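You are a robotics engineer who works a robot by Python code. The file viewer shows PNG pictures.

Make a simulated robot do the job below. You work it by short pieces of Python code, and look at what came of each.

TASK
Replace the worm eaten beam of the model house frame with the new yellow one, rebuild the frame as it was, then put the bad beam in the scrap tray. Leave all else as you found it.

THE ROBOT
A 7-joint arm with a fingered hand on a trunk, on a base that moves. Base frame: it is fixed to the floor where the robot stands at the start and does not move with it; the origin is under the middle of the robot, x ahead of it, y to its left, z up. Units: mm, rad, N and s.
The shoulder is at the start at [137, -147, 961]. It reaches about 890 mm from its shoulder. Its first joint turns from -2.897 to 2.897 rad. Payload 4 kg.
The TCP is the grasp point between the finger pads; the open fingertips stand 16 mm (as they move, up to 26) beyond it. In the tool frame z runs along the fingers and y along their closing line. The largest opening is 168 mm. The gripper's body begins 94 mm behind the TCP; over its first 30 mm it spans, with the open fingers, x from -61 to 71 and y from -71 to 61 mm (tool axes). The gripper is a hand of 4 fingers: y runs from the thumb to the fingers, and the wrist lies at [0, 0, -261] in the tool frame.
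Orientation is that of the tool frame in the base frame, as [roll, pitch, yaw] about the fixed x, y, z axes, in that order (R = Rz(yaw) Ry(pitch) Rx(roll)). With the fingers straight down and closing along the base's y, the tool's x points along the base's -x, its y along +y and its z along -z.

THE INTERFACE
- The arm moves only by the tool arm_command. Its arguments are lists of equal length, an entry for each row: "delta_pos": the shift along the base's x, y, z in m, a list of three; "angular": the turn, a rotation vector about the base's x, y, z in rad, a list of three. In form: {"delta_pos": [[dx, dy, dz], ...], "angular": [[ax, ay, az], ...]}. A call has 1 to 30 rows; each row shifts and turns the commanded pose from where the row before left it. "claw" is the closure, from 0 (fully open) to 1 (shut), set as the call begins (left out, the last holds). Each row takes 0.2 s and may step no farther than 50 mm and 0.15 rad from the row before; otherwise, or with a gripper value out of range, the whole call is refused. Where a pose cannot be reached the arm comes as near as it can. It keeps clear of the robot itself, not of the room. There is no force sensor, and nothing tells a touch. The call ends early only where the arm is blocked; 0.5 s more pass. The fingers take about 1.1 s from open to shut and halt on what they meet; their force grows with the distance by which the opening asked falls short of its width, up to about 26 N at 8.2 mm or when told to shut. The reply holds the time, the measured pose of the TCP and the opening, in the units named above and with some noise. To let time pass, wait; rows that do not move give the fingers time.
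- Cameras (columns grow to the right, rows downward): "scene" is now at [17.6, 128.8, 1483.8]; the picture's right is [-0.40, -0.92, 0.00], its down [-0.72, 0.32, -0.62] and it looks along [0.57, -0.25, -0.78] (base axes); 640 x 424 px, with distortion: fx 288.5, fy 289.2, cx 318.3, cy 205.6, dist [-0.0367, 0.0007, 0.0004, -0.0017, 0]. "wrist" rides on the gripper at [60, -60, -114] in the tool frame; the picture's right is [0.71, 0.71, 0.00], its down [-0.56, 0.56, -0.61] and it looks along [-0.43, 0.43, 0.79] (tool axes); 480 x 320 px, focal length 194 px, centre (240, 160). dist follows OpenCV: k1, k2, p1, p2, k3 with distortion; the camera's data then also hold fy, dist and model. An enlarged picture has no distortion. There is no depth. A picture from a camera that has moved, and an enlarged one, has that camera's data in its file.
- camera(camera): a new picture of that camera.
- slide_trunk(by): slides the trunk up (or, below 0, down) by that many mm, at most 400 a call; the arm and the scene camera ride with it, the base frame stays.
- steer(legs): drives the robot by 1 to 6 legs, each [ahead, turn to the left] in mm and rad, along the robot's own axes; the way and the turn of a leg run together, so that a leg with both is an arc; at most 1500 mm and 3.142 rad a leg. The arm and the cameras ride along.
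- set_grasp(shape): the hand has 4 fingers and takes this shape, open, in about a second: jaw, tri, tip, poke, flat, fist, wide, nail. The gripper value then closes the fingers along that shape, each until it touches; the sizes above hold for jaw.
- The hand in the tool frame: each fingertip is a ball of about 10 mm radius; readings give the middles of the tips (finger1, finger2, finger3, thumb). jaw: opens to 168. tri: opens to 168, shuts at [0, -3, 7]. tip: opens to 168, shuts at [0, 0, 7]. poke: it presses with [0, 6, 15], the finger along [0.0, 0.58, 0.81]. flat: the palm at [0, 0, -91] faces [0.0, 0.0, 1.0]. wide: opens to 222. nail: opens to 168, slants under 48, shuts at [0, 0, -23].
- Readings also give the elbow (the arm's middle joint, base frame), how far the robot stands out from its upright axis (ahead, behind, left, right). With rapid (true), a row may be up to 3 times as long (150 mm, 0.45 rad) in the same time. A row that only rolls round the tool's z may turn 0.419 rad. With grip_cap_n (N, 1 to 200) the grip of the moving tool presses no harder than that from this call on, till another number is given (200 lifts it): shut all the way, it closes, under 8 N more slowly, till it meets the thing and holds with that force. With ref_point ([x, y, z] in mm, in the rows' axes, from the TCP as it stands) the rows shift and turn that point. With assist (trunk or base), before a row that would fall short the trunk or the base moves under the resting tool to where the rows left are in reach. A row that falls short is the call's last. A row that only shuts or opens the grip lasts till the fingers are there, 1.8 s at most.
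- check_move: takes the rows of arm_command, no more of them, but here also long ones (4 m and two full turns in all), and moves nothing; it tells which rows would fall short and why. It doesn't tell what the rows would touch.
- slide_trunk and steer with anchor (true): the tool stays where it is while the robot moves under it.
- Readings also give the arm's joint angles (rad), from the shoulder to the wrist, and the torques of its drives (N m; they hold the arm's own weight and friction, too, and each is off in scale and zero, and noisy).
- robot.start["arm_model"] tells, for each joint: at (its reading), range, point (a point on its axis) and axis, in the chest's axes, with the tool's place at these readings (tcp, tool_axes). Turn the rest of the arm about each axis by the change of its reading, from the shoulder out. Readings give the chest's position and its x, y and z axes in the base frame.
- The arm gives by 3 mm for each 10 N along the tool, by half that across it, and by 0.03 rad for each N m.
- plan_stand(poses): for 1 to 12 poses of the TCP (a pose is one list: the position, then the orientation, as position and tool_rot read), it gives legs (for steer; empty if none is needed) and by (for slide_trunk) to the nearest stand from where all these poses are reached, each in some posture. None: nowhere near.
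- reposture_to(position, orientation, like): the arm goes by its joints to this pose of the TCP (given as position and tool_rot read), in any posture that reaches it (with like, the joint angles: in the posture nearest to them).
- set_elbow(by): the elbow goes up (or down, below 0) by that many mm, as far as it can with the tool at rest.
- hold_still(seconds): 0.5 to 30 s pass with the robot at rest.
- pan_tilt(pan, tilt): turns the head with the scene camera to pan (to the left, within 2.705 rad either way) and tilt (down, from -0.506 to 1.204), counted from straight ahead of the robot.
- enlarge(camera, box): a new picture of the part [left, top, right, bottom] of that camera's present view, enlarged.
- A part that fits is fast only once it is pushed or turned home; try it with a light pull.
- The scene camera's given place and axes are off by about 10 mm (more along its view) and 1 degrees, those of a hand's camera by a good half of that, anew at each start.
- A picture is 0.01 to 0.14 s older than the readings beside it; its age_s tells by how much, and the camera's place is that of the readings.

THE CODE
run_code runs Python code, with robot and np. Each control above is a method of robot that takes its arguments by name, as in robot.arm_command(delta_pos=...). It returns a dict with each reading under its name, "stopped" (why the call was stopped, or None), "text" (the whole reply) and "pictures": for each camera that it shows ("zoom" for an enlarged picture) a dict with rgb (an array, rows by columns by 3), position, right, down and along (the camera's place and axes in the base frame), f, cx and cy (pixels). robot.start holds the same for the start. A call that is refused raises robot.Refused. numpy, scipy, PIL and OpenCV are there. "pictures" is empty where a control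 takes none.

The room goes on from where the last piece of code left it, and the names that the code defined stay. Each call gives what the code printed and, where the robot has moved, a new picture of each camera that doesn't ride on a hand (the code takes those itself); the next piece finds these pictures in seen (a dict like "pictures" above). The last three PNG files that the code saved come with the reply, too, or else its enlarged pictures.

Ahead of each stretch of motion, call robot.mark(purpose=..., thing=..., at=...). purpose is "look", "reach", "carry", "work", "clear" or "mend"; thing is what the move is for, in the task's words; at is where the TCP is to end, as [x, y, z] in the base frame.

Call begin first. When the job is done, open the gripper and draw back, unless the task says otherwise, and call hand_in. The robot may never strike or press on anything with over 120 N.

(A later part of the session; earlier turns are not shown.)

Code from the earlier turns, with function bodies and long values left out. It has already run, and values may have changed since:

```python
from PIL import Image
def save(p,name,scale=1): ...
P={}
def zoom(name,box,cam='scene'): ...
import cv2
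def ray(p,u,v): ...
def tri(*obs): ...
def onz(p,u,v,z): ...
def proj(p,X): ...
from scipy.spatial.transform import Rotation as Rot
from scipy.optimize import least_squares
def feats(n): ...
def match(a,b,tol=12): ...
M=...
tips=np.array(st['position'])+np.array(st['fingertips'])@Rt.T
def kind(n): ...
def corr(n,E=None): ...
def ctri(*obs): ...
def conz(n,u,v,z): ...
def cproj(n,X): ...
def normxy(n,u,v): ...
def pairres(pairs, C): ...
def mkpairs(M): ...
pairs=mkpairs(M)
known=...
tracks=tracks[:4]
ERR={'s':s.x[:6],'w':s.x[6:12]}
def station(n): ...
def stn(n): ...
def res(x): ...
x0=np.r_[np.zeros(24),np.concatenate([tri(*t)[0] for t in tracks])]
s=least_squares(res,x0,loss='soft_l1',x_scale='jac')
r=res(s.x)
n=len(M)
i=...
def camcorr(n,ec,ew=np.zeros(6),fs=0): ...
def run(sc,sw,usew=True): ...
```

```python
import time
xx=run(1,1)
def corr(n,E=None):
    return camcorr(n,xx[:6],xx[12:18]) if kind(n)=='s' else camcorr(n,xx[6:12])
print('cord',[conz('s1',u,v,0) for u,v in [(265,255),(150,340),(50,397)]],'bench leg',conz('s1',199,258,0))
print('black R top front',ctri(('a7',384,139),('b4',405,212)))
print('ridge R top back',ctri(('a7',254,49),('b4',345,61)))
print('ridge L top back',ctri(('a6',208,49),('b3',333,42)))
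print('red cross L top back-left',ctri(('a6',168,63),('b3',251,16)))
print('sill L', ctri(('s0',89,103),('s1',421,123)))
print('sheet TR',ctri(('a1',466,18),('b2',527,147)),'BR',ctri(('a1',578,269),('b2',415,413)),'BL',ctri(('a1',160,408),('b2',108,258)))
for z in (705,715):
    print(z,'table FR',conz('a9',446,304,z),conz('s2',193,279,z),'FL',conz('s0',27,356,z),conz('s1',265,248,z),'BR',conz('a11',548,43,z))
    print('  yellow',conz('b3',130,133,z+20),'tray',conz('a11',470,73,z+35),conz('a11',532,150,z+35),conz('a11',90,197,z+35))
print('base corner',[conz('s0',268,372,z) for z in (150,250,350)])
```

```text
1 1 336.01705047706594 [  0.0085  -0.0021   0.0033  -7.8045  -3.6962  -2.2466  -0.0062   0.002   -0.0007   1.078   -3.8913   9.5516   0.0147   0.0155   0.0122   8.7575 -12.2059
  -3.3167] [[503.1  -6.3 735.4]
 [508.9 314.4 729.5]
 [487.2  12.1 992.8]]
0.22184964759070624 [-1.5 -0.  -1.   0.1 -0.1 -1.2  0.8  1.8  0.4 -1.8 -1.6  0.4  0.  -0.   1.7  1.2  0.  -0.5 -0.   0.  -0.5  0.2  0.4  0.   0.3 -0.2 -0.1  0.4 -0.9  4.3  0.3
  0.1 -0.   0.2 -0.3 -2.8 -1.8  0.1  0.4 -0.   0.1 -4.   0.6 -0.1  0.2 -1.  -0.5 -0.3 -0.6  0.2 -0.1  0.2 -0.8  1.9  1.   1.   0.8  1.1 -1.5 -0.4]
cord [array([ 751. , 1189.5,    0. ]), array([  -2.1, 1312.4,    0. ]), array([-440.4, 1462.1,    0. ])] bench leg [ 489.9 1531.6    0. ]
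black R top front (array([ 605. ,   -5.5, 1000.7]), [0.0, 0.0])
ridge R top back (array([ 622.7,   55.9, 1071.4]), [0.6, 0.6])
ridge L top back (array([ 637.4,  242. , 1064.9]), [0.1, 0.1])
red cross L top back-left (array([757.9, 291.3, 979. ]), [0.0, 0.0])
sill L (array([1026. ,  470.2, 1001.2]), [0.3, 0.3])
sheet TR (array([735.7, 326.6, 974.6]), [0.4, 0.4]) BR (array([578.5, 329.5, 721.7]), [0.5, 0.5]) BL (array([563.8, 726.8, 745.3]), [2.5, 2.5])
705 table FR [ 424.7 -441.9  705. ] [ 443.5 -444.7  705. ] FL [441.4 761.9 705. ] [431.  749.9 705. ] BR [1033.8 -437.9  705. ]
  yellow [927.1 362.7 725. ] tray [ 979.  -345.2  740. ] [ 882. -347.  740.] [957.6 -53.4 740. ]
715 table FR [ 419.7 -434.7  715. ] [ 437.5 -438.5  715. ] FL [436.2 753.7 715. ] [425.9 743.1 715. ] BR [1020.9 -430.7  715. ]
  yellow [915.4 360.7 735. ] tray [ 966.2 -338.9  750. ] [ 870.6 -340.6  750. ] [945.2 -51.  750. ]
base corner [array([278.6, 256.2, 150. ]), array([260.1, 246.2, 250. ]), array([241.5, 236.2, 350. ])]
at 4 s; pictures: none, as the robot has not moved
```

```python
def show(r):
    print({k:r[k] for k in ('stopped','time','position','tool_rot','opening','joint angles','elbow','robot x, y, heading','chest position') if k in r})
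robot.mark(purpose='reach',thing='new yellow beam',at=[925,480,725])
r=robot.slide_trunk(by=60);show(r)
r=robot.steer(legs=[[0,1.03],[525,0]]);show(r);last=r
```

```text
{'stopped': None, 'time': 5.4, 'position': [366.8, -122.3, 1112.8], 'tool_rot': [3.14, -0.001, -3.141], 'opening': 167.9, 'joint angles': [1.087, -1.185, -0.356, 1.998, -0.023, 1.499, -1.449], 'elbow': [79.0, -152.9, 1360.2], 'robot x, y, heading': [-1.6, -0.8, 0.002], 'chest position': [0.1, 0.2, 1098.4]}
{'stopped': None, 'time': 10.8, 'position': [580.0, 682.6, 1111.8], 'tool_rot': [3.139, -0.002, -2.139], 'opening': 167.9, 'joint angles': [1.086, -1.183, -0.354, 1.997, -0.026, 1.501, -1.447], 'elbow': [454.2, 424.2, 1356.5], 'robot x, y, heading': [282.5, 440.1, 0.999], 'chest position': [279.7, 439.7, 1098.5]}
at 11 s; pictures: scene
```

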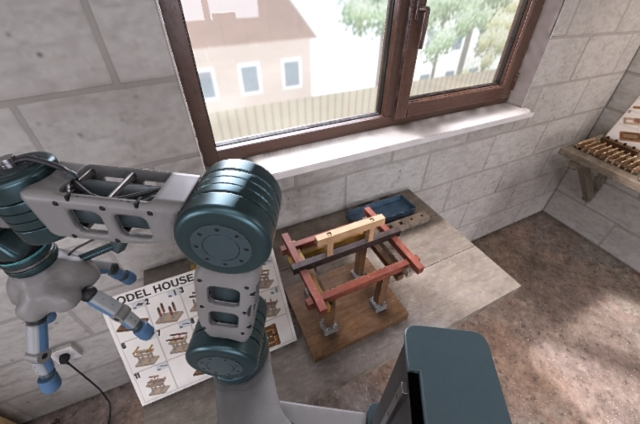

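```python
P['s3']=seen['scene'];print({k:v for k,v in seen['scene'].items() if k!='rgb'})
POSE={}
def wpic(name,scale=2):
    r=robot.camera(camera='wrist');p=r['pictures']['wrist'];P[name]=p;POSE[name]=r
    if scale: save(p,name+'.png',scale)
    return r
zoom('d0',[265,195,435,370])
zoom('d1',[275,200,430,315])
r=wpic('w1');print(r.keys())
```

```text
{'position': array([ 197.1,  436.2, 1560.6]), 'right': array([-0.4308, -0.9024,  0.001 ]), 'down': array([-0.581 ,  0.2766, -0.7654]), 'along': array([ 0.6905, -0.3303, -0.6435]), 'f': 288.5, 'cx': 318.3, 'cy': 205.6, 'fy': 289.2, 'dist': array([-0.0367,  0.0007,  0.0004, -0.0017,  0.    ]), 'model': 'radial', 'age_s': 0.098}
dict_keys(['stopped', 'text', 'taken', 'pictures'])
at 11 s; pictures: d0.png, d1.png, w1.png
```

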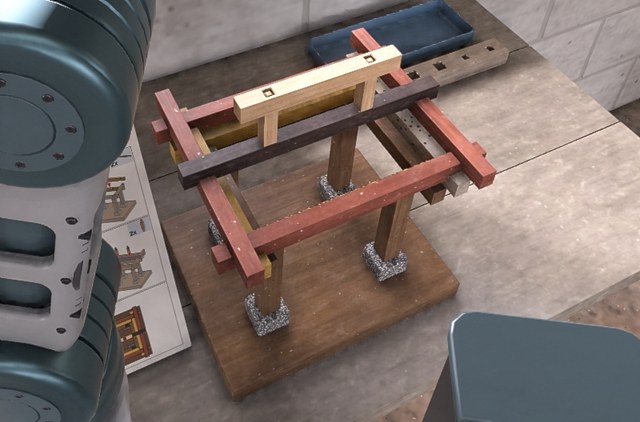

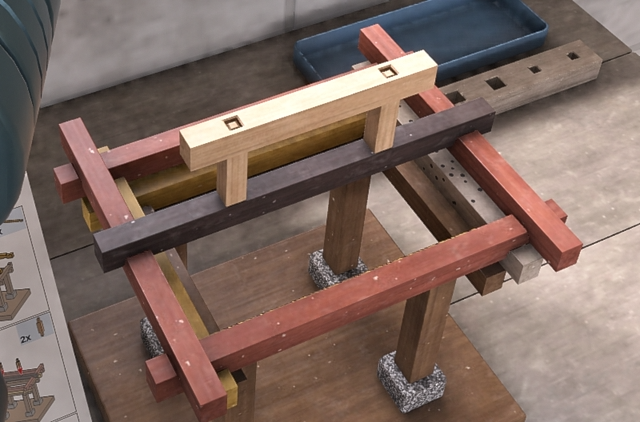

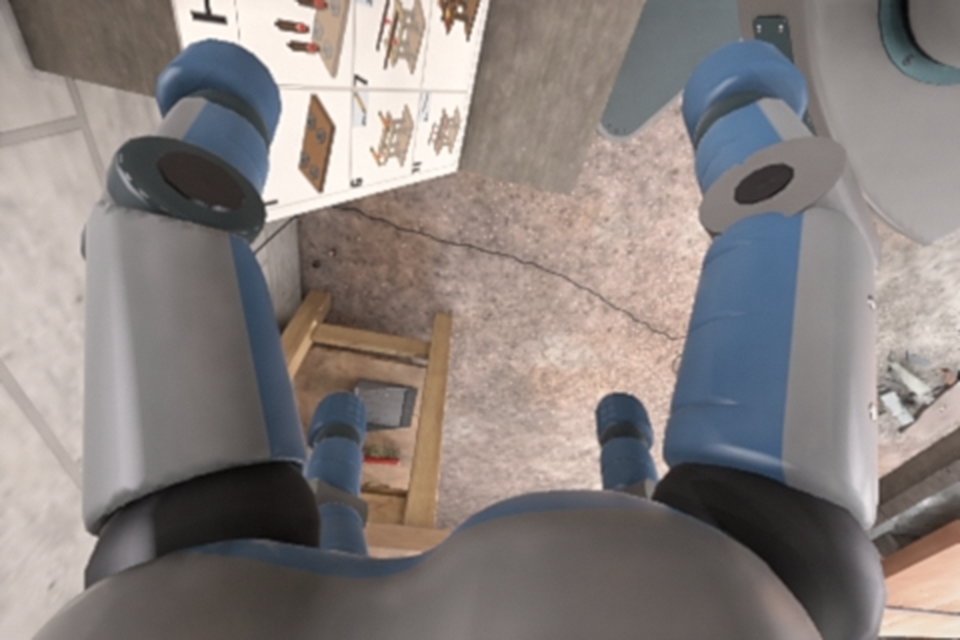

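```python
def RZ(yaw): return Rot.from_euler('xyz',[np.pi,0,yaw])
YA=np.pi-np.pi/4   # camera on the robot's side, for beams along y
YB=np.pi+np.pi/4   # camera on the right, for beams along x
cmd={'p':np.array(last['position'],float),'R':Rot.from_euler('xyz',last['tool_rot'])}
def sync(r):
    cmd['p']=np.array(r['position'],float);cmd['R']=Rot.from_euler('xyz',r['tool_rot'])
def plan(wps,v=45,w=0.13,blend=40,acc=15,vend=None):
    # wps: list of (pos, Rot or None); smooth path, rows of at most v mm and w rad
    ps=[cmd['p']];Rs=[cmd['R']]
    for p,R in wps:
        ps.append(np.array(p,float));Rs.append(Rs[-1] if R is None else R)
    pts=[];rv=[];R0=Rs[0];acc_rv=[np.zeros(3)]
    for i in range(1,len(ps)): acc_rv.append(acc_rv[-1]+(Rs[i]*Rs[i-1].inv()).as_rotvec())
    k=v/w
    Q=[np.r_[p,k*a] for p,a in zip(ps,acc_rv)]
    nrm=lambda d:max(np.linalg.norm(d[:3]),np.linalg.norm(d[3:]))
    path=[Q[0]]
    bl=blend if np.ndim(blend) else [blend]*len(Q)
    for i in range(1,len(Q)-1):
        a,b,c=Q[i-1],Q[i],Q[i+1];la,lc=nrm(b-a),nrm(c-b)
        A=b+(a-b)*min(bl[i-1],la*(0.5 if i>1 else 0.9))/la;C=b+(c-b)*min(bl[i-1],lc*(0.5 if i<len(Q)-2 else 0.9))/lc
        for t in np.linspace(0,1,12): path.append((1-t)**2*A+2*t*(1-t)*b+t*t*C)
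    path.append(Q[-1]);path=np.array(path)
    s=np.r_[0,np.cumsum([nrm(d)+1e-9 for d in np.diff(path,axis=0)])];L=s[-1]
    n=1
    while True:
        prof=np.minimum(v,np.minimum(acc*(np.arange(n)+0.7),(vend or acc)*(np.arange(n)[::-1]+0.7)))
        if prof.sum()>=L: break
        n+=1
    ss=np.r_[0,np.cumsum(prof)]*L/prof.sum()
    q=np.array([np.interp(ss,s,path[:,j]) for j in range(6)]).T
    dp=np.diff(q[:,:3],axis=0);da=np.diff(q[:,3:],axis=0)/k
    Rc=R0
    for a in da: Rc=Rot.from_rotvec(a)*Rc
    fix=(Rs[-1]*Rc.inv()).as_rotvec();da=da+fix/len(da)
    return dp,da
def move(wps,claw=None,check=False,quiet=False,extra={},**kw):
    global last
    dp,da=plan(wps,**kw)
    if check:
        print(len(dp),robot.check_move(delta_pos=(dp[:30]/1000).tolist(),angular=da[:30].tolist())['text']);return
    for i in range(0,len(dp),30):
        a=dict(delta_pos=(dp[i:i+30]/1000).tolist(),angular=da[i:i+30].tolist(),**extra)
        if claw is not None: a['claw']=claw
        r=robot.arm_command(**a);last=r
        cmd['p']=cmd['p']+dp[i:i+30].sum(0)
        for x in da[i:i+30]: cmd['R']=Rot.from_rotvec(x)*cmd['R']
        if r['stopped']:
            print('STOPPED',r['text']);sync(r);raise RuntimeError('stopped')
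    if not quiet: rep(r)
    return r
def rep(r):
    e=np.array(r['position'])-cmd['p'];er=(Rot.from_euler('xyz',r['tool_rot'])*cmd['R'].inv()).as_rotvec()
    print('t',r['time'],'pos',r['position'],'rot',r['tool_rot'],'err',e.round(1),er.round(4),'open',r['opening'],'\n   q',r['joint angles'],'elbow',r['elbow'],'chest',r['chest position'],'tau',r['joint torques'])
move([([850,480,1055],RZ(YA))],check=True)
r=move([([850,480,1055],RZ(YA))])
wpic('w2');POSE['w2']=r
```

```text
17 every row is in reach
fingertips at the last pose, as now bent (base frame): [[784.0, 545.0, 1050.0], [915.0, 546.0, 1050.0], [915.0, 414.0, 1050.0], [784.0, 414.0, 1050.0]]
t 14.7 pos [847.8, 479.0, 1057.3] rot [-3.137, -0.002, 2.359] err [-2.2 -1.   2.3] [-0.0018  0.0047  0.0028] open 167.9 
   q [1.335, -0.45, 0.239, 1.555, 0.003, 1.353, -0.675] elbow [564.2, 445.8, 1344.7] chest [277.6, 438.6, 1099.4] tau [-0.28, -0.01, -11.36, -6.04, 0.03, -0.03, -0.06]
at 15 s; pictures: scene, w2.png
```

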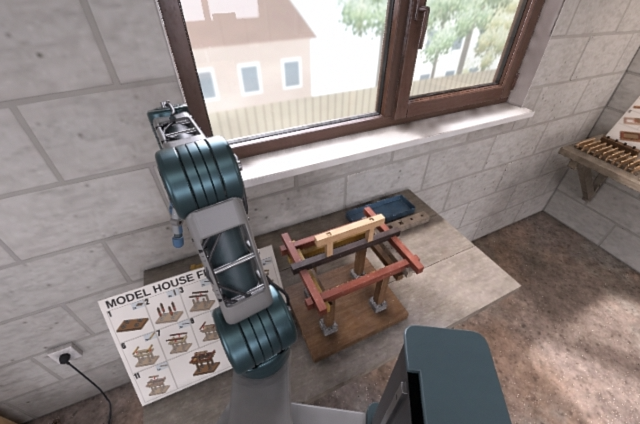

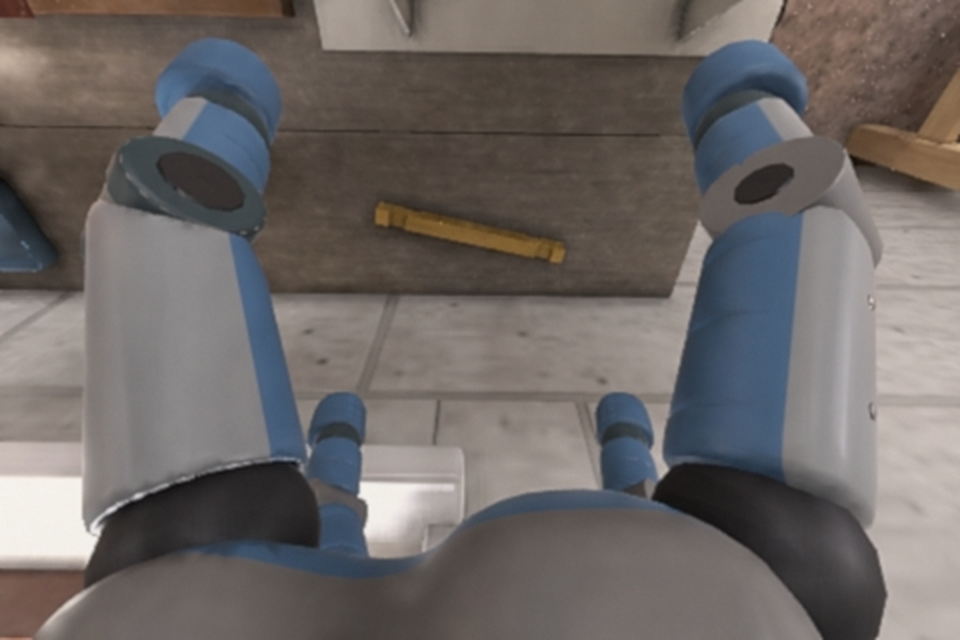

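```python
P['s4']=seen['scene']
zoom('w2a',[180,80,290,153],'wrist')
zoom('w2b',[160,180,280,285],'wrist')
zoom('d2',[195,130,302,200])
for n,u,v in [('beam R end',189,105),('beam L end',281,125),('wall foot',200,147),('wall foot',335,148),('sheet back foot',162,25),('sheet back foot',340,27)]:
    print(n,conz('w2',u,v,725 if 'beam' in n else 710))
print('sill',ctri(('s0',89,103),('s1',421,123),('w2',233,240)))
```

```text
beam R end [944.7 361.6 725. ]
beam L end [995.8 583.9 725. ]
wall foot [1073.4  369.   710. ]
wall foot [1075.1  749.4  710. ]
sheet back foot [791.7 330.9 710. ]
sheet back foot [793.6 672.9 710. ]
sill (array([1037.1,  472.3,  999.8]), [4.1, 3.4, 7.4])
at 15 s; pictures: w2a.png, w2b.png, d2.png
```

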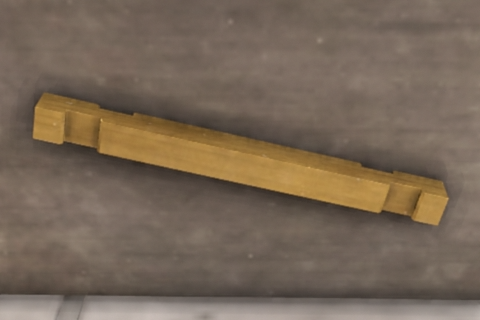

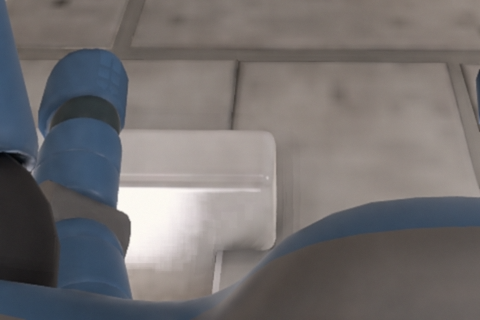

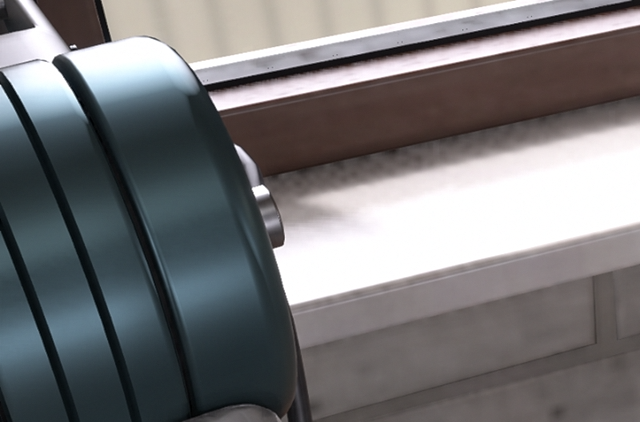

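```python
def RN(a,tilt): return Rot.from_rotvec([0,0,a])*Rot.from_rotvec([0,-tilt,0])*RZ(YA)
robot.mark(purpose='reach',thing='new yellow beam',at=[970,473,730])
wp=[([900,476,900],None),([950,476,830],RN(np.radians(-12.9),0.07))]
wp[0]=(wp[0][0],RN(np.radians(-9),0.05))
move(wp,check=True)
r=move(wp,claw=0.45,extra=dict(grip_cap_n=15));print(r['fingertips'])
wpic('w3');POSE['w3']=r
```

```text
9 every row is in reach
fingertips at the last pose, as now bent (base frame): [[901.0, 554.0, 820.0], [1029.0, 525.0, 829.0], [999.0, 397.0, 829.0], [871.0, 426.0, 820.0]]
t 17.0 pos [950.9, 475.5, 829.1] rot [3.097, 0.05, 2.131] err [ 0.9 -0.5 -0.9] [-0.0031  0.0039  0.0009] open 92.0 
   q [1.241, -0.311, 0.845, 1.421, 0.035, 0.813, -0.515] elbow [693.5, 464.1, 1248.9] chest [277.5, 438.6, 1099.4] tau [0.29, -0.33, -16.16, -5.32, 0.14, -0.15, -0.04]
[[55.7, -0.8, 7.4], [0.0, 55.7, 7.4], [-54.9, 0.5, 7.3], [0.6, -55.8, 8.0]]
at 17 s; pictures: scene, w3.png
```

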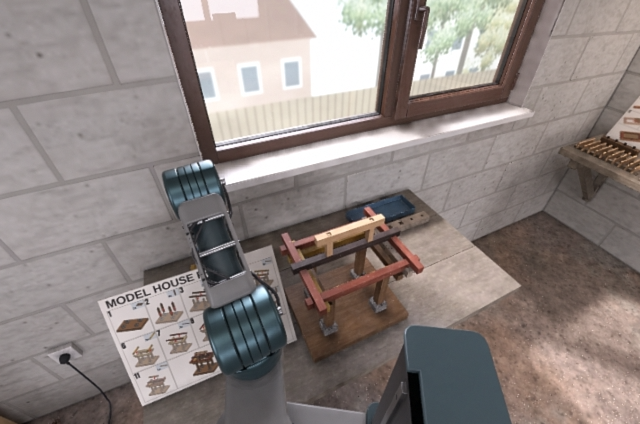

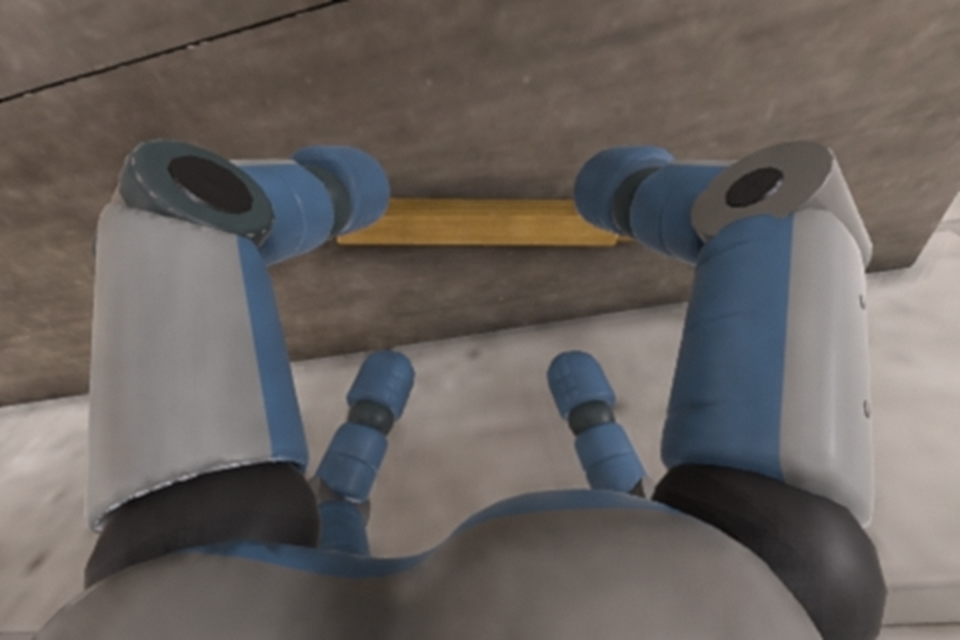

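```python
zoom('w3a',[130,60,250,140],'wrist')
zoom('w3b',[240,60,360,140],'wrist')
zoom('w3c',[160,150,325,260],'wrist')
for n in ('w3a','w3b','w3c'): save(P[n],n+'.png',2)
r=POSE['w3'];Rt=Rot.from_euler('xyz',r['tool_rot']).as_matrix()
tp=np.array([[55.5,0,7.4],[0,55.5,7.4],[-55.5,0,7.4],[0,-55.5,7.4]])
for n in ('w3a','w3b','w3c'): print(n,(2*proj(n,r['position']+tp@Rt.T)).round().tolist(),P[n]['f'],P[n]['cx'],P[n]['cy'])
print(Rt.T@(P['w3']['position']-np.array(r['position'])),Rt.T@P['w3']['along'])
```

```text
w3a [[1366.0, 312.0], [1231.0, 997.0], [534.0, 996.0], [402.0, 311.0]] 774.7 440.0 400.0
w3b [[486.0, 312.0], [351.0, 997.0], [-346.0, 996.0], [-478.0, 311.0]] 774.7 0.0 400.0
w3c [[819.0, -297.0], [721.0, 201.0], [214.0, 201.0], [118.0, -298.0]] 563.4 232.7 29.1
[  60.29455339  -60.59896288 -116.47266859] [-0.43540181  0.4346744   0.78828145]
at 17 s; pictures: w3a.png, w3b.png, w3c.png
```

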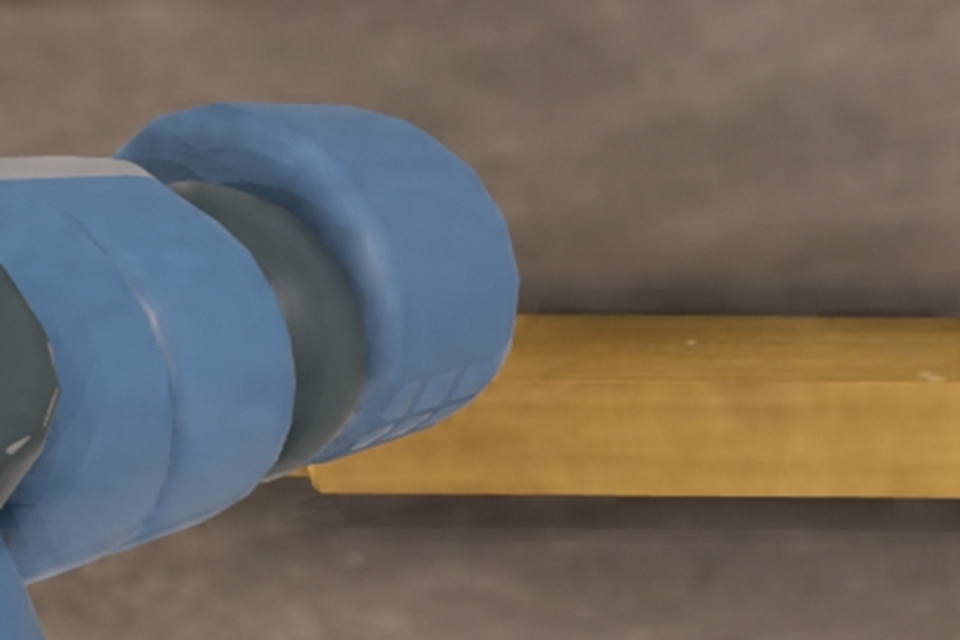

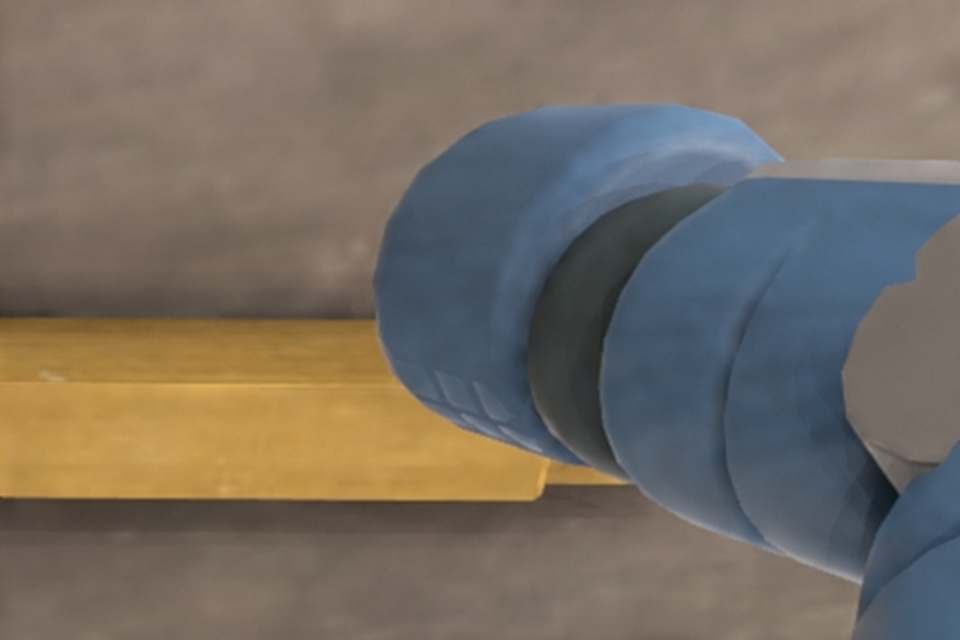

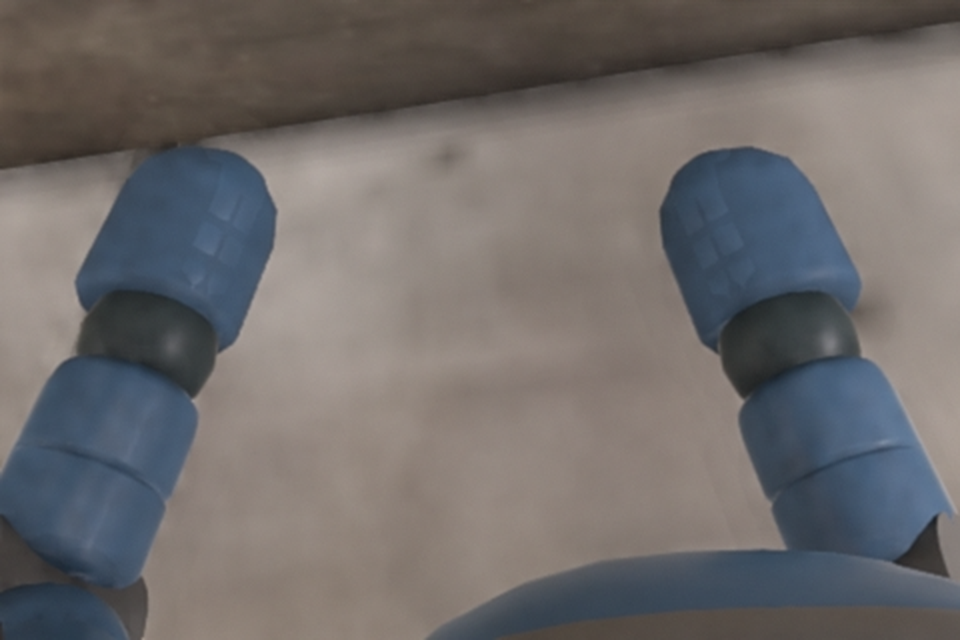

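```python
th=np.radians(37.9);q=np.sqrt(.5)
RC=np.c_[[q,q,0],[-q*np.cos(th),q*np.cos(th),-np.sin(th)],[-q*np.sin(th),q*np.sin(th),np.cos(th)]];TC=np.array([60,-60,-114.])
def toolpose(n):
    p=P[n];R=np.c_[p['right'],p['down'],p['along']].astype(float);U,_,Vt=np.linalg.svd(R);R=U@Vt
    Rt=R@RC.T;return np.array(p['position'])-Rt@TC,Rt
for n,r in (('w0',robot.start),('w2',POSE['w2']),('w3',POSE['w3']),('w3a',POSE['w3']),('w3c',POSE['w3'])):
    t,R=toolpose(n);print(n,t.round(1),r['position'],Rot.from_matrix(R).as_euler('xyz').round(4),r['tool_rot'])
tipobs=[('w3a',372/2,255/2,tp[3],4),('w3b',520/2,257/2,tp[0],4),('w3c',204/2,220/2,tp[2],1.5),('w3c',733/2,220/2,tp[1],1.5),
 ('w0y',238,108,np.array([-93,0,7.2]),3),('w2b',83,90,np.array([-93,0,7.2]),3),('w0',373,48,np.array([93,0,7.2]),2),('w0',109,47,np.array([0,-93,7.2]),2),('w0z',382,169,np.array([0,93,7.2]),2),('w0z',98,169,np.array([-93,0,7.2]),2)]
wtr=[[('w2a',99,153),('w3a',160,246.5)],[('w2a',382,213),('w3b',270,250)],[('w2',335,148),('w3',457,133)],[('w2a',264,156),('w3b',26,188)]]
def res(x):
    r=[]
    for n,u,v,X,s in tipobs:
        t,R=toolpose(n);r.append((proj(camcorr(n,x[:6]),t+R@X)[0]-[u,v])/s)
    for i,t in enumerate(wtr):
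        for n,u,v in t: r.append((proj(camcorr(n,x[:6]),x[6+3*i:9+3*i])[0]-[u,v])/1.5)
    r+=[x[:3]/0.01,x[3:6]/5]
    return np.concatenate(r)
s=least_squares(res,np.r_[np.zeros(6),np.concatenate([tri(*t)[0] for t in wtr])],x_scale='jac')
print(s.x[:6].round(4),s.x[6:].reshape(-1,3).round(1),res(s.x).round(1))
EW=s.x[:6]
```

```text
w0 [ 367.6 -123.2 1053.2] [366.4, -122.2, 1053.4] [ 3.1413 -0.0006 -3.1411] [3.14, -0.001, -3.141]
w2 [ 848.3  479.5 1057.2] [847.8, 479.0, 1057.3] [-3.1368 -0.0022  2.3583] [-3.137, -0.002, 2.359]
w3 [950.2 475.4 831.6] [950.9, 475.5, 829.1] [3.097  0.0518 2.1317] [3.097, 0.05, 2.131]
w3a [950.2 475.4 831.6] [950.9, 475.5, 829.1] [3.097  0.0518 2.1317] [3.097, 0.05, 2.131]
w3c [950.2 475.4 831.6] [950.9, 475.5, 829.1] [3.097  0.0518 2.1317] [3.097, 0.05, 2.131]
[ 0.0124 -0.0043 -0.001   0.334   1.8562  8.6206] [[ 959.2  389.6  738.3]
 [1000.9  546.   728.5]
 [1067.   739.4  716.8]
 [ 963.8  478.6  731.8]] [-1.8  2.9  1.1  2.5 -2.4  0.1  2.   0.4  0.1 -2.   0.9 -1.3 -2.2 -2.5  1.8 -1.8  0.7 -0.9  0.4 -1.2 -0.  -0.4  0.1  0.2 -0.9  0.7  0.4 -0.4 -0.2  0.3  0.
 -0.2 -0.  -0.1  0.   0.   1.2 -0.4 -0.1  0.1  0.4  1.7]
at 17 s; pictures: none, as the robot has not moved
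```

```python
def corr(n,E=None):
    return camcorr(n,xx[:6],xx[12:18]) if kind(n)=='s' else camcorr(n,EW)
for zt in (730,733,736):
    a=conz('w3a',160,246.5,zt);b=conz('w3b',270,250,zt);d=(b-a)/np.linalg.norm(b-a);nv=np.array([d[1],-d[0],0])
    near=conz('w3b',100,191.5,zt);w=(a-near)@nv
    o,dd=ray(corr('w3b'),100,159.5);t=((near-o)@nv)/(dd@nv);zb=(o+t*dd)[2]
    a2=conz('w2a',99,153,zt);b2=conz('w2a',382,213,zt)
    print(zt,'len',np.linalg.norm(b-a).round(1),np.linalg.norm(b2-a2).round(1),'w',w.round(1),'zb',zb.round(1),'mid',((a+b)/2-nv*w/2).round(1),((a2+b2)/2-nv*w/2).round(1),'ang',np.degrees(np.arctan2(-d[0],d[1])).round(2),np.degrees(np.arctan2(-(b2-a2)[0],(b2-a2)[1])).round(2),'total',np.linalg.norm(conz('w2a',33,138,zt)-conz('w2a',438,225,zt)).round(1))
print('sill',ctri(('s0',89,103),('s1',421,123),('w2b',272,176)))
```

```text
730 len 164.4 162.6 w 18.5 zb 708.6 mid [972.6 467.4 730. ] [972.3 469.2 730. ] ang -13.04 -12.87 total 232.6
733 len 162.1 161.6 w 18.2 zb 711.9 mid [971.  467.8 733. ] [971.1 469.3 733. ] ang -13.02 -12.88 total 231.1
736 len 159.7 160.4 w 17.9 zb 715.2 mid [969.5 468.2 736. ] [969.7 469.3 736. ] ang -13.03 -12.89 total 229.4
sill (array([1021. ,  467.3, 1007.1]), [3.5, 3.0, 6.4])
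at 17 s; pictures: none, as the robot has not moved
```

```python
Rg=RN(np.radians(-13.0),0.07)
r=move([([968,469.2,775],Rg),([970,469.1,733.5],None)],claw=0.58,vend=8,blend=20)
def grip(c,n=1,**kw):
    global last
    r=robot.arm_command(delta_pos=[[0,0,0]]*n,angular=[[0,0,0]]*n,claw=c,**kw);last=r;rep(r);print('   tips',r['fingertips'],r['stopped']);return r
print(r['fingertips'])
r=grip(1)
wpic('w4');print(toolpose('w4')[0])
```

```text
t 18.4 pos [970.4, 467.7, 741.6] rot [3.1, 0.049, 2.131] err [ 0.4 -1.4  8.1] [-0.0038  0.007   0.0025] open 69.5 
   q [1.258, -0.312, 1.157, 1.192, 0.031, 0.731, -0.524] elbow [727.8, 462.7, 1175.2] chest [277.6, 438.6, 1102.4] tau [-0.51, 0.82, -14.55, -3.8, 0.23, -0.1, -0.11]
[[44.3, 0.2, 5.6], [-0.2, 44.2, 6.3], [-44.2, 0.5, 5.8], [-0.8, -43.9, 8.1]]
t 19.1 pos [969.3, 466.1, 740.0] rot [3.095, 0.05, 2.128] err [-0.7 -3.   6.5] [-0.002   0.0022 -0.0002] open 56.7 
   q [1.262, -0.314, 1.15, 1.204, 0.028, 0.724, -0.522] elbow [725.1, 465.1, 1175.2] chest [277.8, 438.9, 1102.0] tau [-0.54, -0.64, -15.88, -4.55, -0.22, -0.85, -0.08]
   tips [[38.5, 0.4, 5.8], [-0.2, 38.1, 6.4], [-37.6, 0.0, 5.9], [0.2, -36.6, 6.5]] None
[969.22462908 466.31915152 739.16508179]
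at 19 s; pictures: scene, w4.png
```

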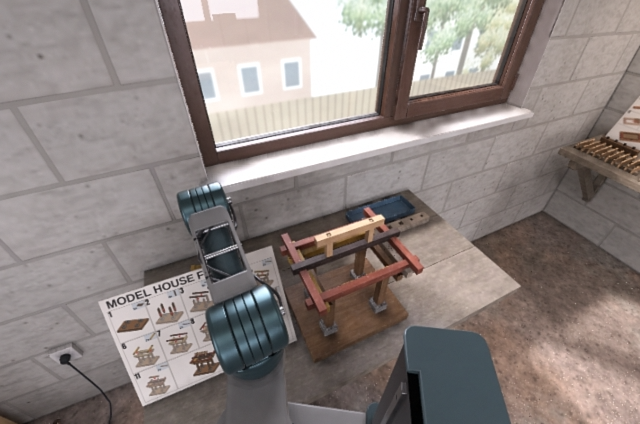

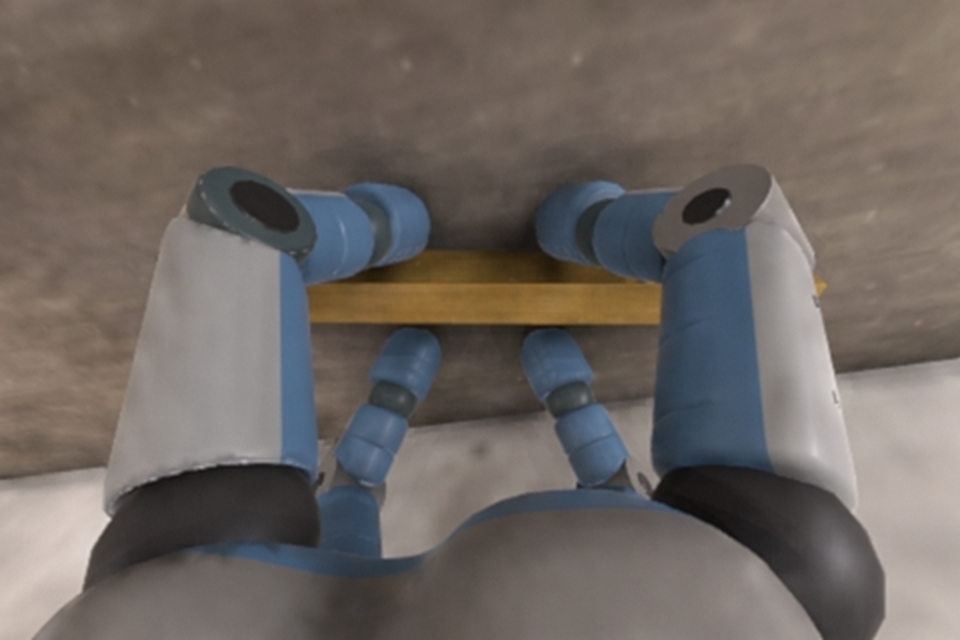

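```python
zoom('w4a',[150,90,330,210],'wrist')
zoom('w4b',[130,0,340,100],'wrist')
print('speck on beam',ctri(('w2a',264,156),('w3b',26,188)))
print('table specks',ctri(('w3',263.5,39.5),('w4',288.5,30)),ctri(('w3',221,41),('w4',203,32)))
for zt in (734,738,742,746):
    print(zt,conz('w3b',100,191.5,zt),conz('w4',240,141.5,zt),conz('w3b',100,249,zt),conz('w4',240,162,zt))
r=robot.camera(camera='scene');P['s5']=r['pictures']['scene']
zoom('d3',[150,170,290,300])
```

```text
speck on beam (array([963.9, 478.6, 731.8]), [0.0, 0.0])
table specks (array([907.2, 507.6, 714.7]), [0.6, 0.6]) (array([892.2, 472.6, 766.8]), [1.4, 1.4])
734 [968.3 498.6 734. ] [961.5 467.9 734. ] [986.3 496.  734. ] [979.7 463.6 734. ]
738 [966.3 498.5 738. ] [958.7 468.5 738. ] [983.9 496.  738. ] [976.2 464.4 738. ]
742 [964.3 498.4 742. ] [955.9 469.2 742. ] [981.5 496.  742. ] [972.8 465.3 742. ]
746 [962.3 498.4 746. ] [953.2 469.9 746. ] [979.2 496.  746. ] [969.3 466.1 746. ]
at 19 s; pictures: w4a.png, w4b.png, d3.png
```

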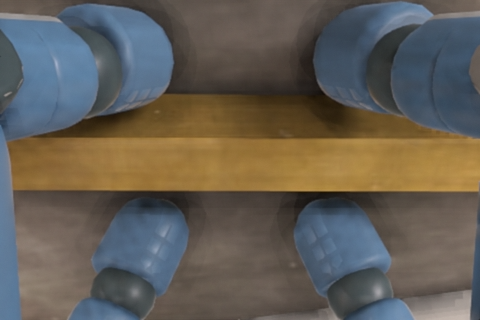

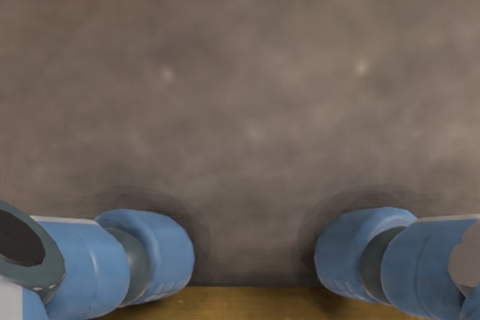

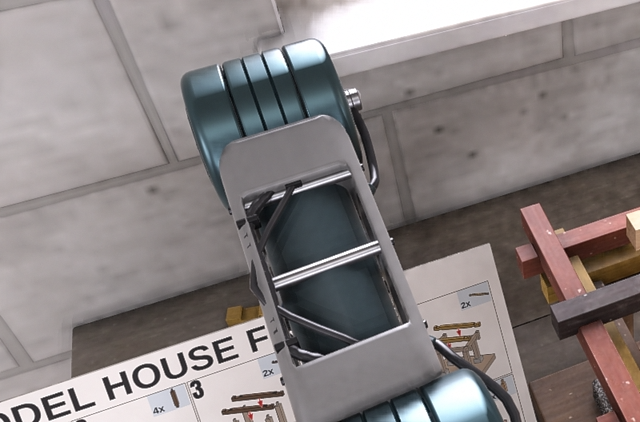

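```python
robot.mark(purpose='mend',thing='new yellow beam',at=[970,468,742])
r=move([(cmd['p']+[0,0,7.5],None)],acc=6)
r=grip(1)
wpic('w5');print(toolpose('w5')[0])
```

```text
t 20.0 pos [969.3, 467.8, 743.5] rot [3.091, 0.051, 2.128] err [-0.7 -1.3  2.5] [-0.0007 -0.0017 -0.    ] open 33.5 
   q [1.265, -0.318, 1.131, 1.227, 0.026, 0.716, -0.52] elbow [722.1, 461.3, 1178.4] chest [278.8, 439.2, 1100.7] tau [-0.11, 0.21, -17.44, -5.22, -0.09, -0.12, -0.05]
t 20.7 pos [969.2, 467.9, 743.3] rot [3.091, 0.051, 2.128] err [-0.8 -1.2  2.3] [-0.0007 -0.0017 -0.    ] open 28.6 
   q [1.264, -0.318, 1.131, 1.227, 0.026, 0.716, -0.52] elbow [722.1, 461.3, 1178.4] chest [278.9, 439.2, 1100.7] tau [0.0, 0.16, -17.14, -5.26, 0.01, -0.17, -0.07]
   tips [[23.0, -0.5, 5.9], [0.6, 22.6, 6.5], [-23.5, 0.0, 6.3], [-0.6, -22.7, 5.9]] None
[968.63824545 467.74124788 742.98106012]
at 21 s; pictures: scene, w5.png
```

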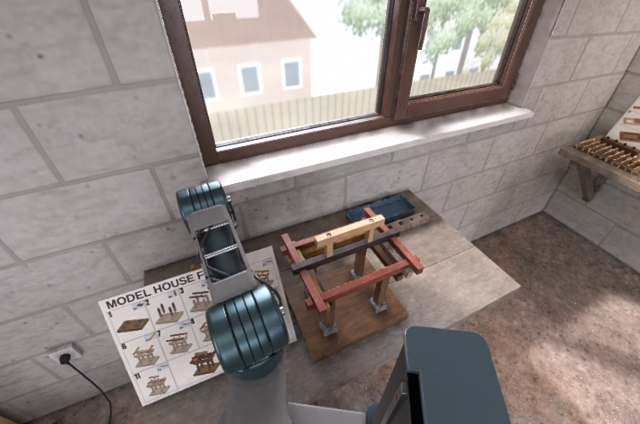

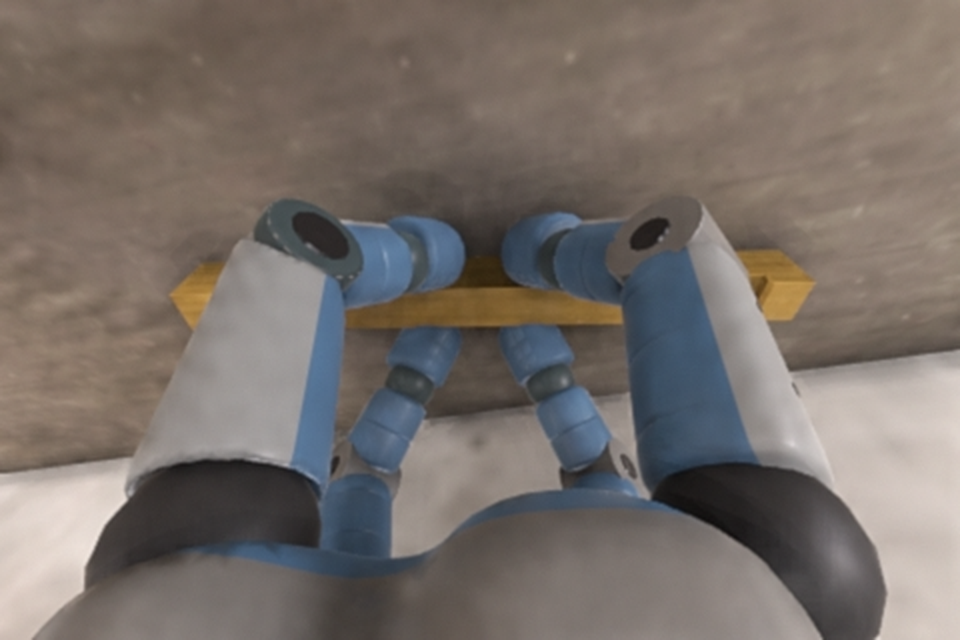

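```python
robot.mark(purpose='carry',thing='new yellow beam',at=[560,-230,742])
wp=[([969,469,790],None),([900,478,930],None),([860,495,1085],RN(0.0,0.07)),([601,640,1085],RN(1.0,0.07))]
move(wp,check=True,blend=[30,60,70])
r=move(wp,blend=[30,60,70]);print(r['fingertips'])
wpic('w6')
```

```text
18 every row is in reach
fingertips at the last pose, as now bent (base frame): [[578.0, 635.0, 1080.0], [596.0, 663.0, 1082.0], [624.0, 645.0, 1082.0], [605.0, 619.0, 1080.0]]
t 25.5 pos [604.2, 641.0, 1088.3] rot [3.09, 0.05, -2.93] err [3.2 1.  3.3] [ 0.0021 -0.0001 -0.0017] open 28.7 
   q [1.11, -1.007, -0.506, 2.194, -0.042, 1.384, -0.841] elbow [416.1, 397.4, 1345.8] chest [278.8, 438.8, 1098.7] tau [-0.44, 0.51, -1.96, -6.53, -0.05, -0.17, -0.06]
[[22.1, 0.2, 4.5], [-0.7, 21.5, 7.3], [-23.0, -0.2, 4.9], [-0.4, -20.9, 5.7]]
at 25 s; pictures: scene, w6.png
```

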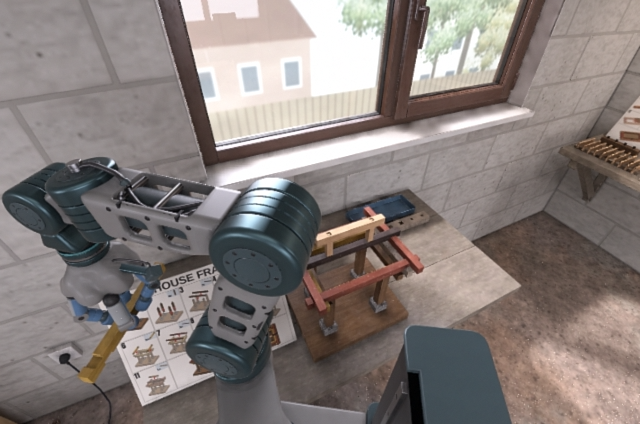

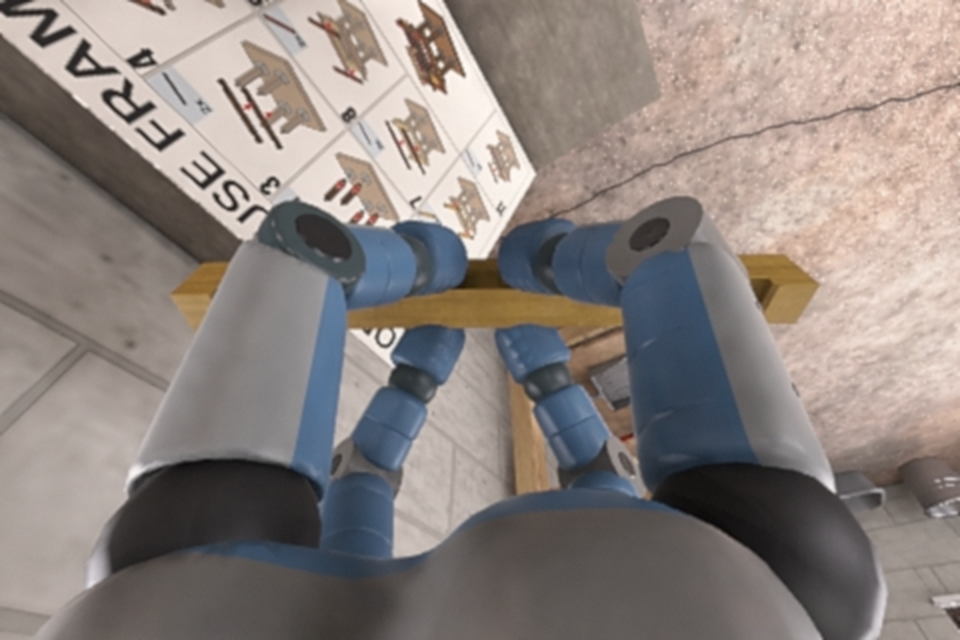

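```python
P['s6']=seen['scene']
zoom('d4',[60,245,200,400])
r=robot.steer(legs=[[-606,0],[0,-1.0],[215,0]]);show(r)
r=robot.pan_tilt(pan=-0.25,tilt=0.98);show(r);last=r;sync(r)
```

```text
{'stopped': None, 'time': 33.2, 'position': [521.1, -215.2, 1089.2], 'tool_rot': [3.088, 0.05, 2.373], 'opening': 28.6, 'joint angles': [1.11, -1.007, -0.508, 2.194, -0.042, 1.384, -0.841], 'elbow': [214.9, -195.6, 1346.0], 'robot x, y, heading': [175.6, -55.7, 0.021], 'chest position': [174.0, -57.3, 1099.1]}
{'stopped': None, 'time': 35.0, 'position': [521.1, -215.2, 1089.2], 'tool_rot': [3.088, 0.05, 2.373], 'opening': 28.6, 'joint angles': [1.11, -1.007, -0.508, 2.194, -0.042, 1.384, -0.841], 'elbow': [214.9, -195.6, 1346.0], 'robot x, y, heading': [175.6, -55.7, 0.021], 'chest position': [174.0, -57.3, 1099.1]}
at 35 s; pictures: scene, d4.png
```

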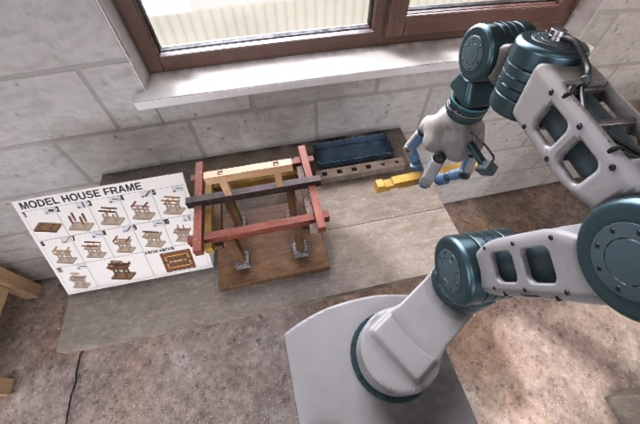

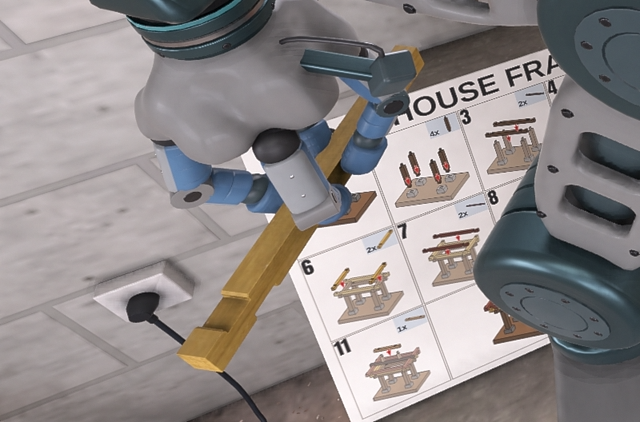

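```python
P['s7']=seen['scene'];print({k:v for k,v in seen['scene'].items() if k!='rgb'})
zoom('e0',[170,135,345,300])
zoom('e3',[300,115,470,290])
zoom('e4',[365,120,505,212])
wpic('w7',0)
zoom('e1',[165,150,272,221]);zoom('e2',[240,138,347,209]);zoom('e5',[165,195,272,266]);zoom('e6',[240,175,347,246])
for n in('e1','e2','e5','e6'):
    import os; os.remove(n+'.png')
save(P['w7'],'w7.png',2)
```

```text
{'position': array([ 187.1,   85.8, 1535.4]), 'right': array([-0.2236, -0.9747,  0.    ]), 'down': array([-0.809 ,  0.1856, -0.5578]), 'along': array([ 0.5437, -0.1247, -0.83  ]), 'f': 288.5, 'cx': 318.3, 'cy': 205.6, 'fy': 289.2, 'dist': array([-0.0367,  0.0007,  0.0004, -0.0017,  0.    ]), 'model': 'radial', 'age_s': 0.09}
at 35 s; pictures: e3.png, e4.png, w7.png
```

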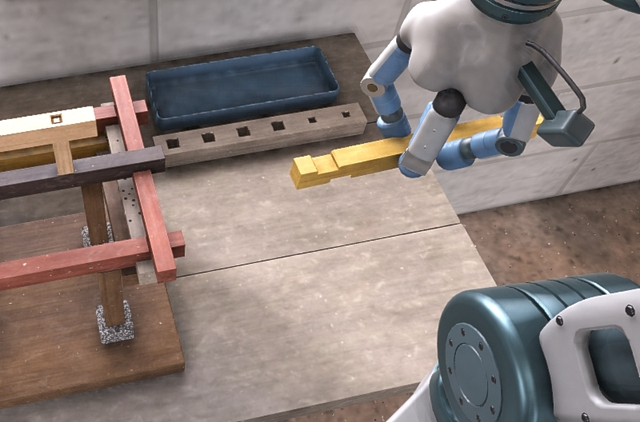

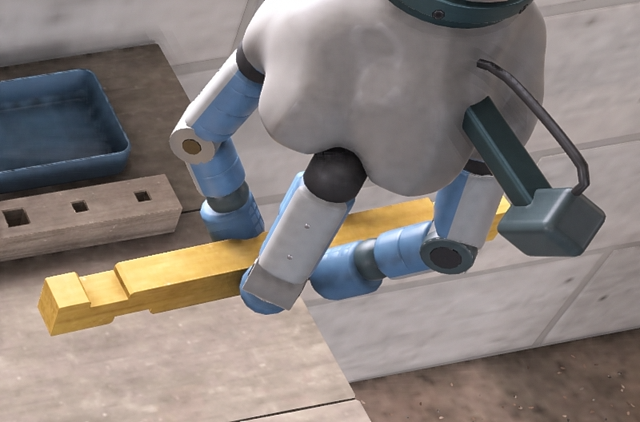

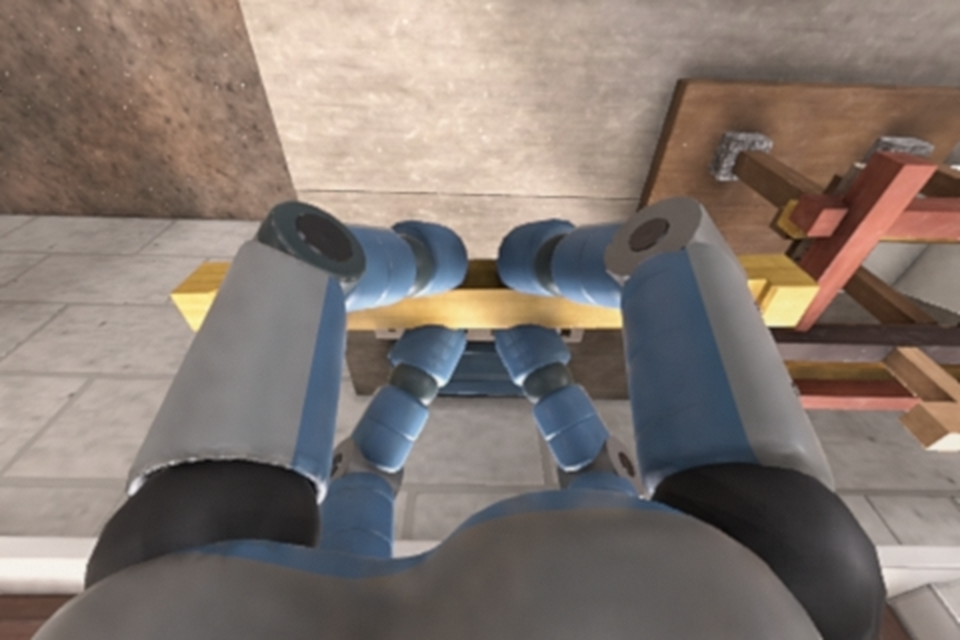

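```python
def mosaic(names,fn,cols=2,scale=1):
    ims=[Image.fromarray(P[n]['rgb'] if isinstance(n,str) else n) for n in names]
    ims=[i.resize((int(i.width*scale),int(i.height*scale)),Image.LANCZOS) for i in ims]
    w=max(i.width for i in ims);h=max(i.height for i in ims)
    m=Image.new('RGB',(w*cols,h*((len(ims)+cols-1)//cols)))
    for k,i in enumerate(ims): m.paste(i,(w*(k%cols),h*(k//cols)))
    m.save(fn)
mosaic(['e1','e2','e5','e6'],'m.png')
save(P['e0'],'e0.png',2)
```

```text
at 35 s; pictures: m.png, e0.png
```

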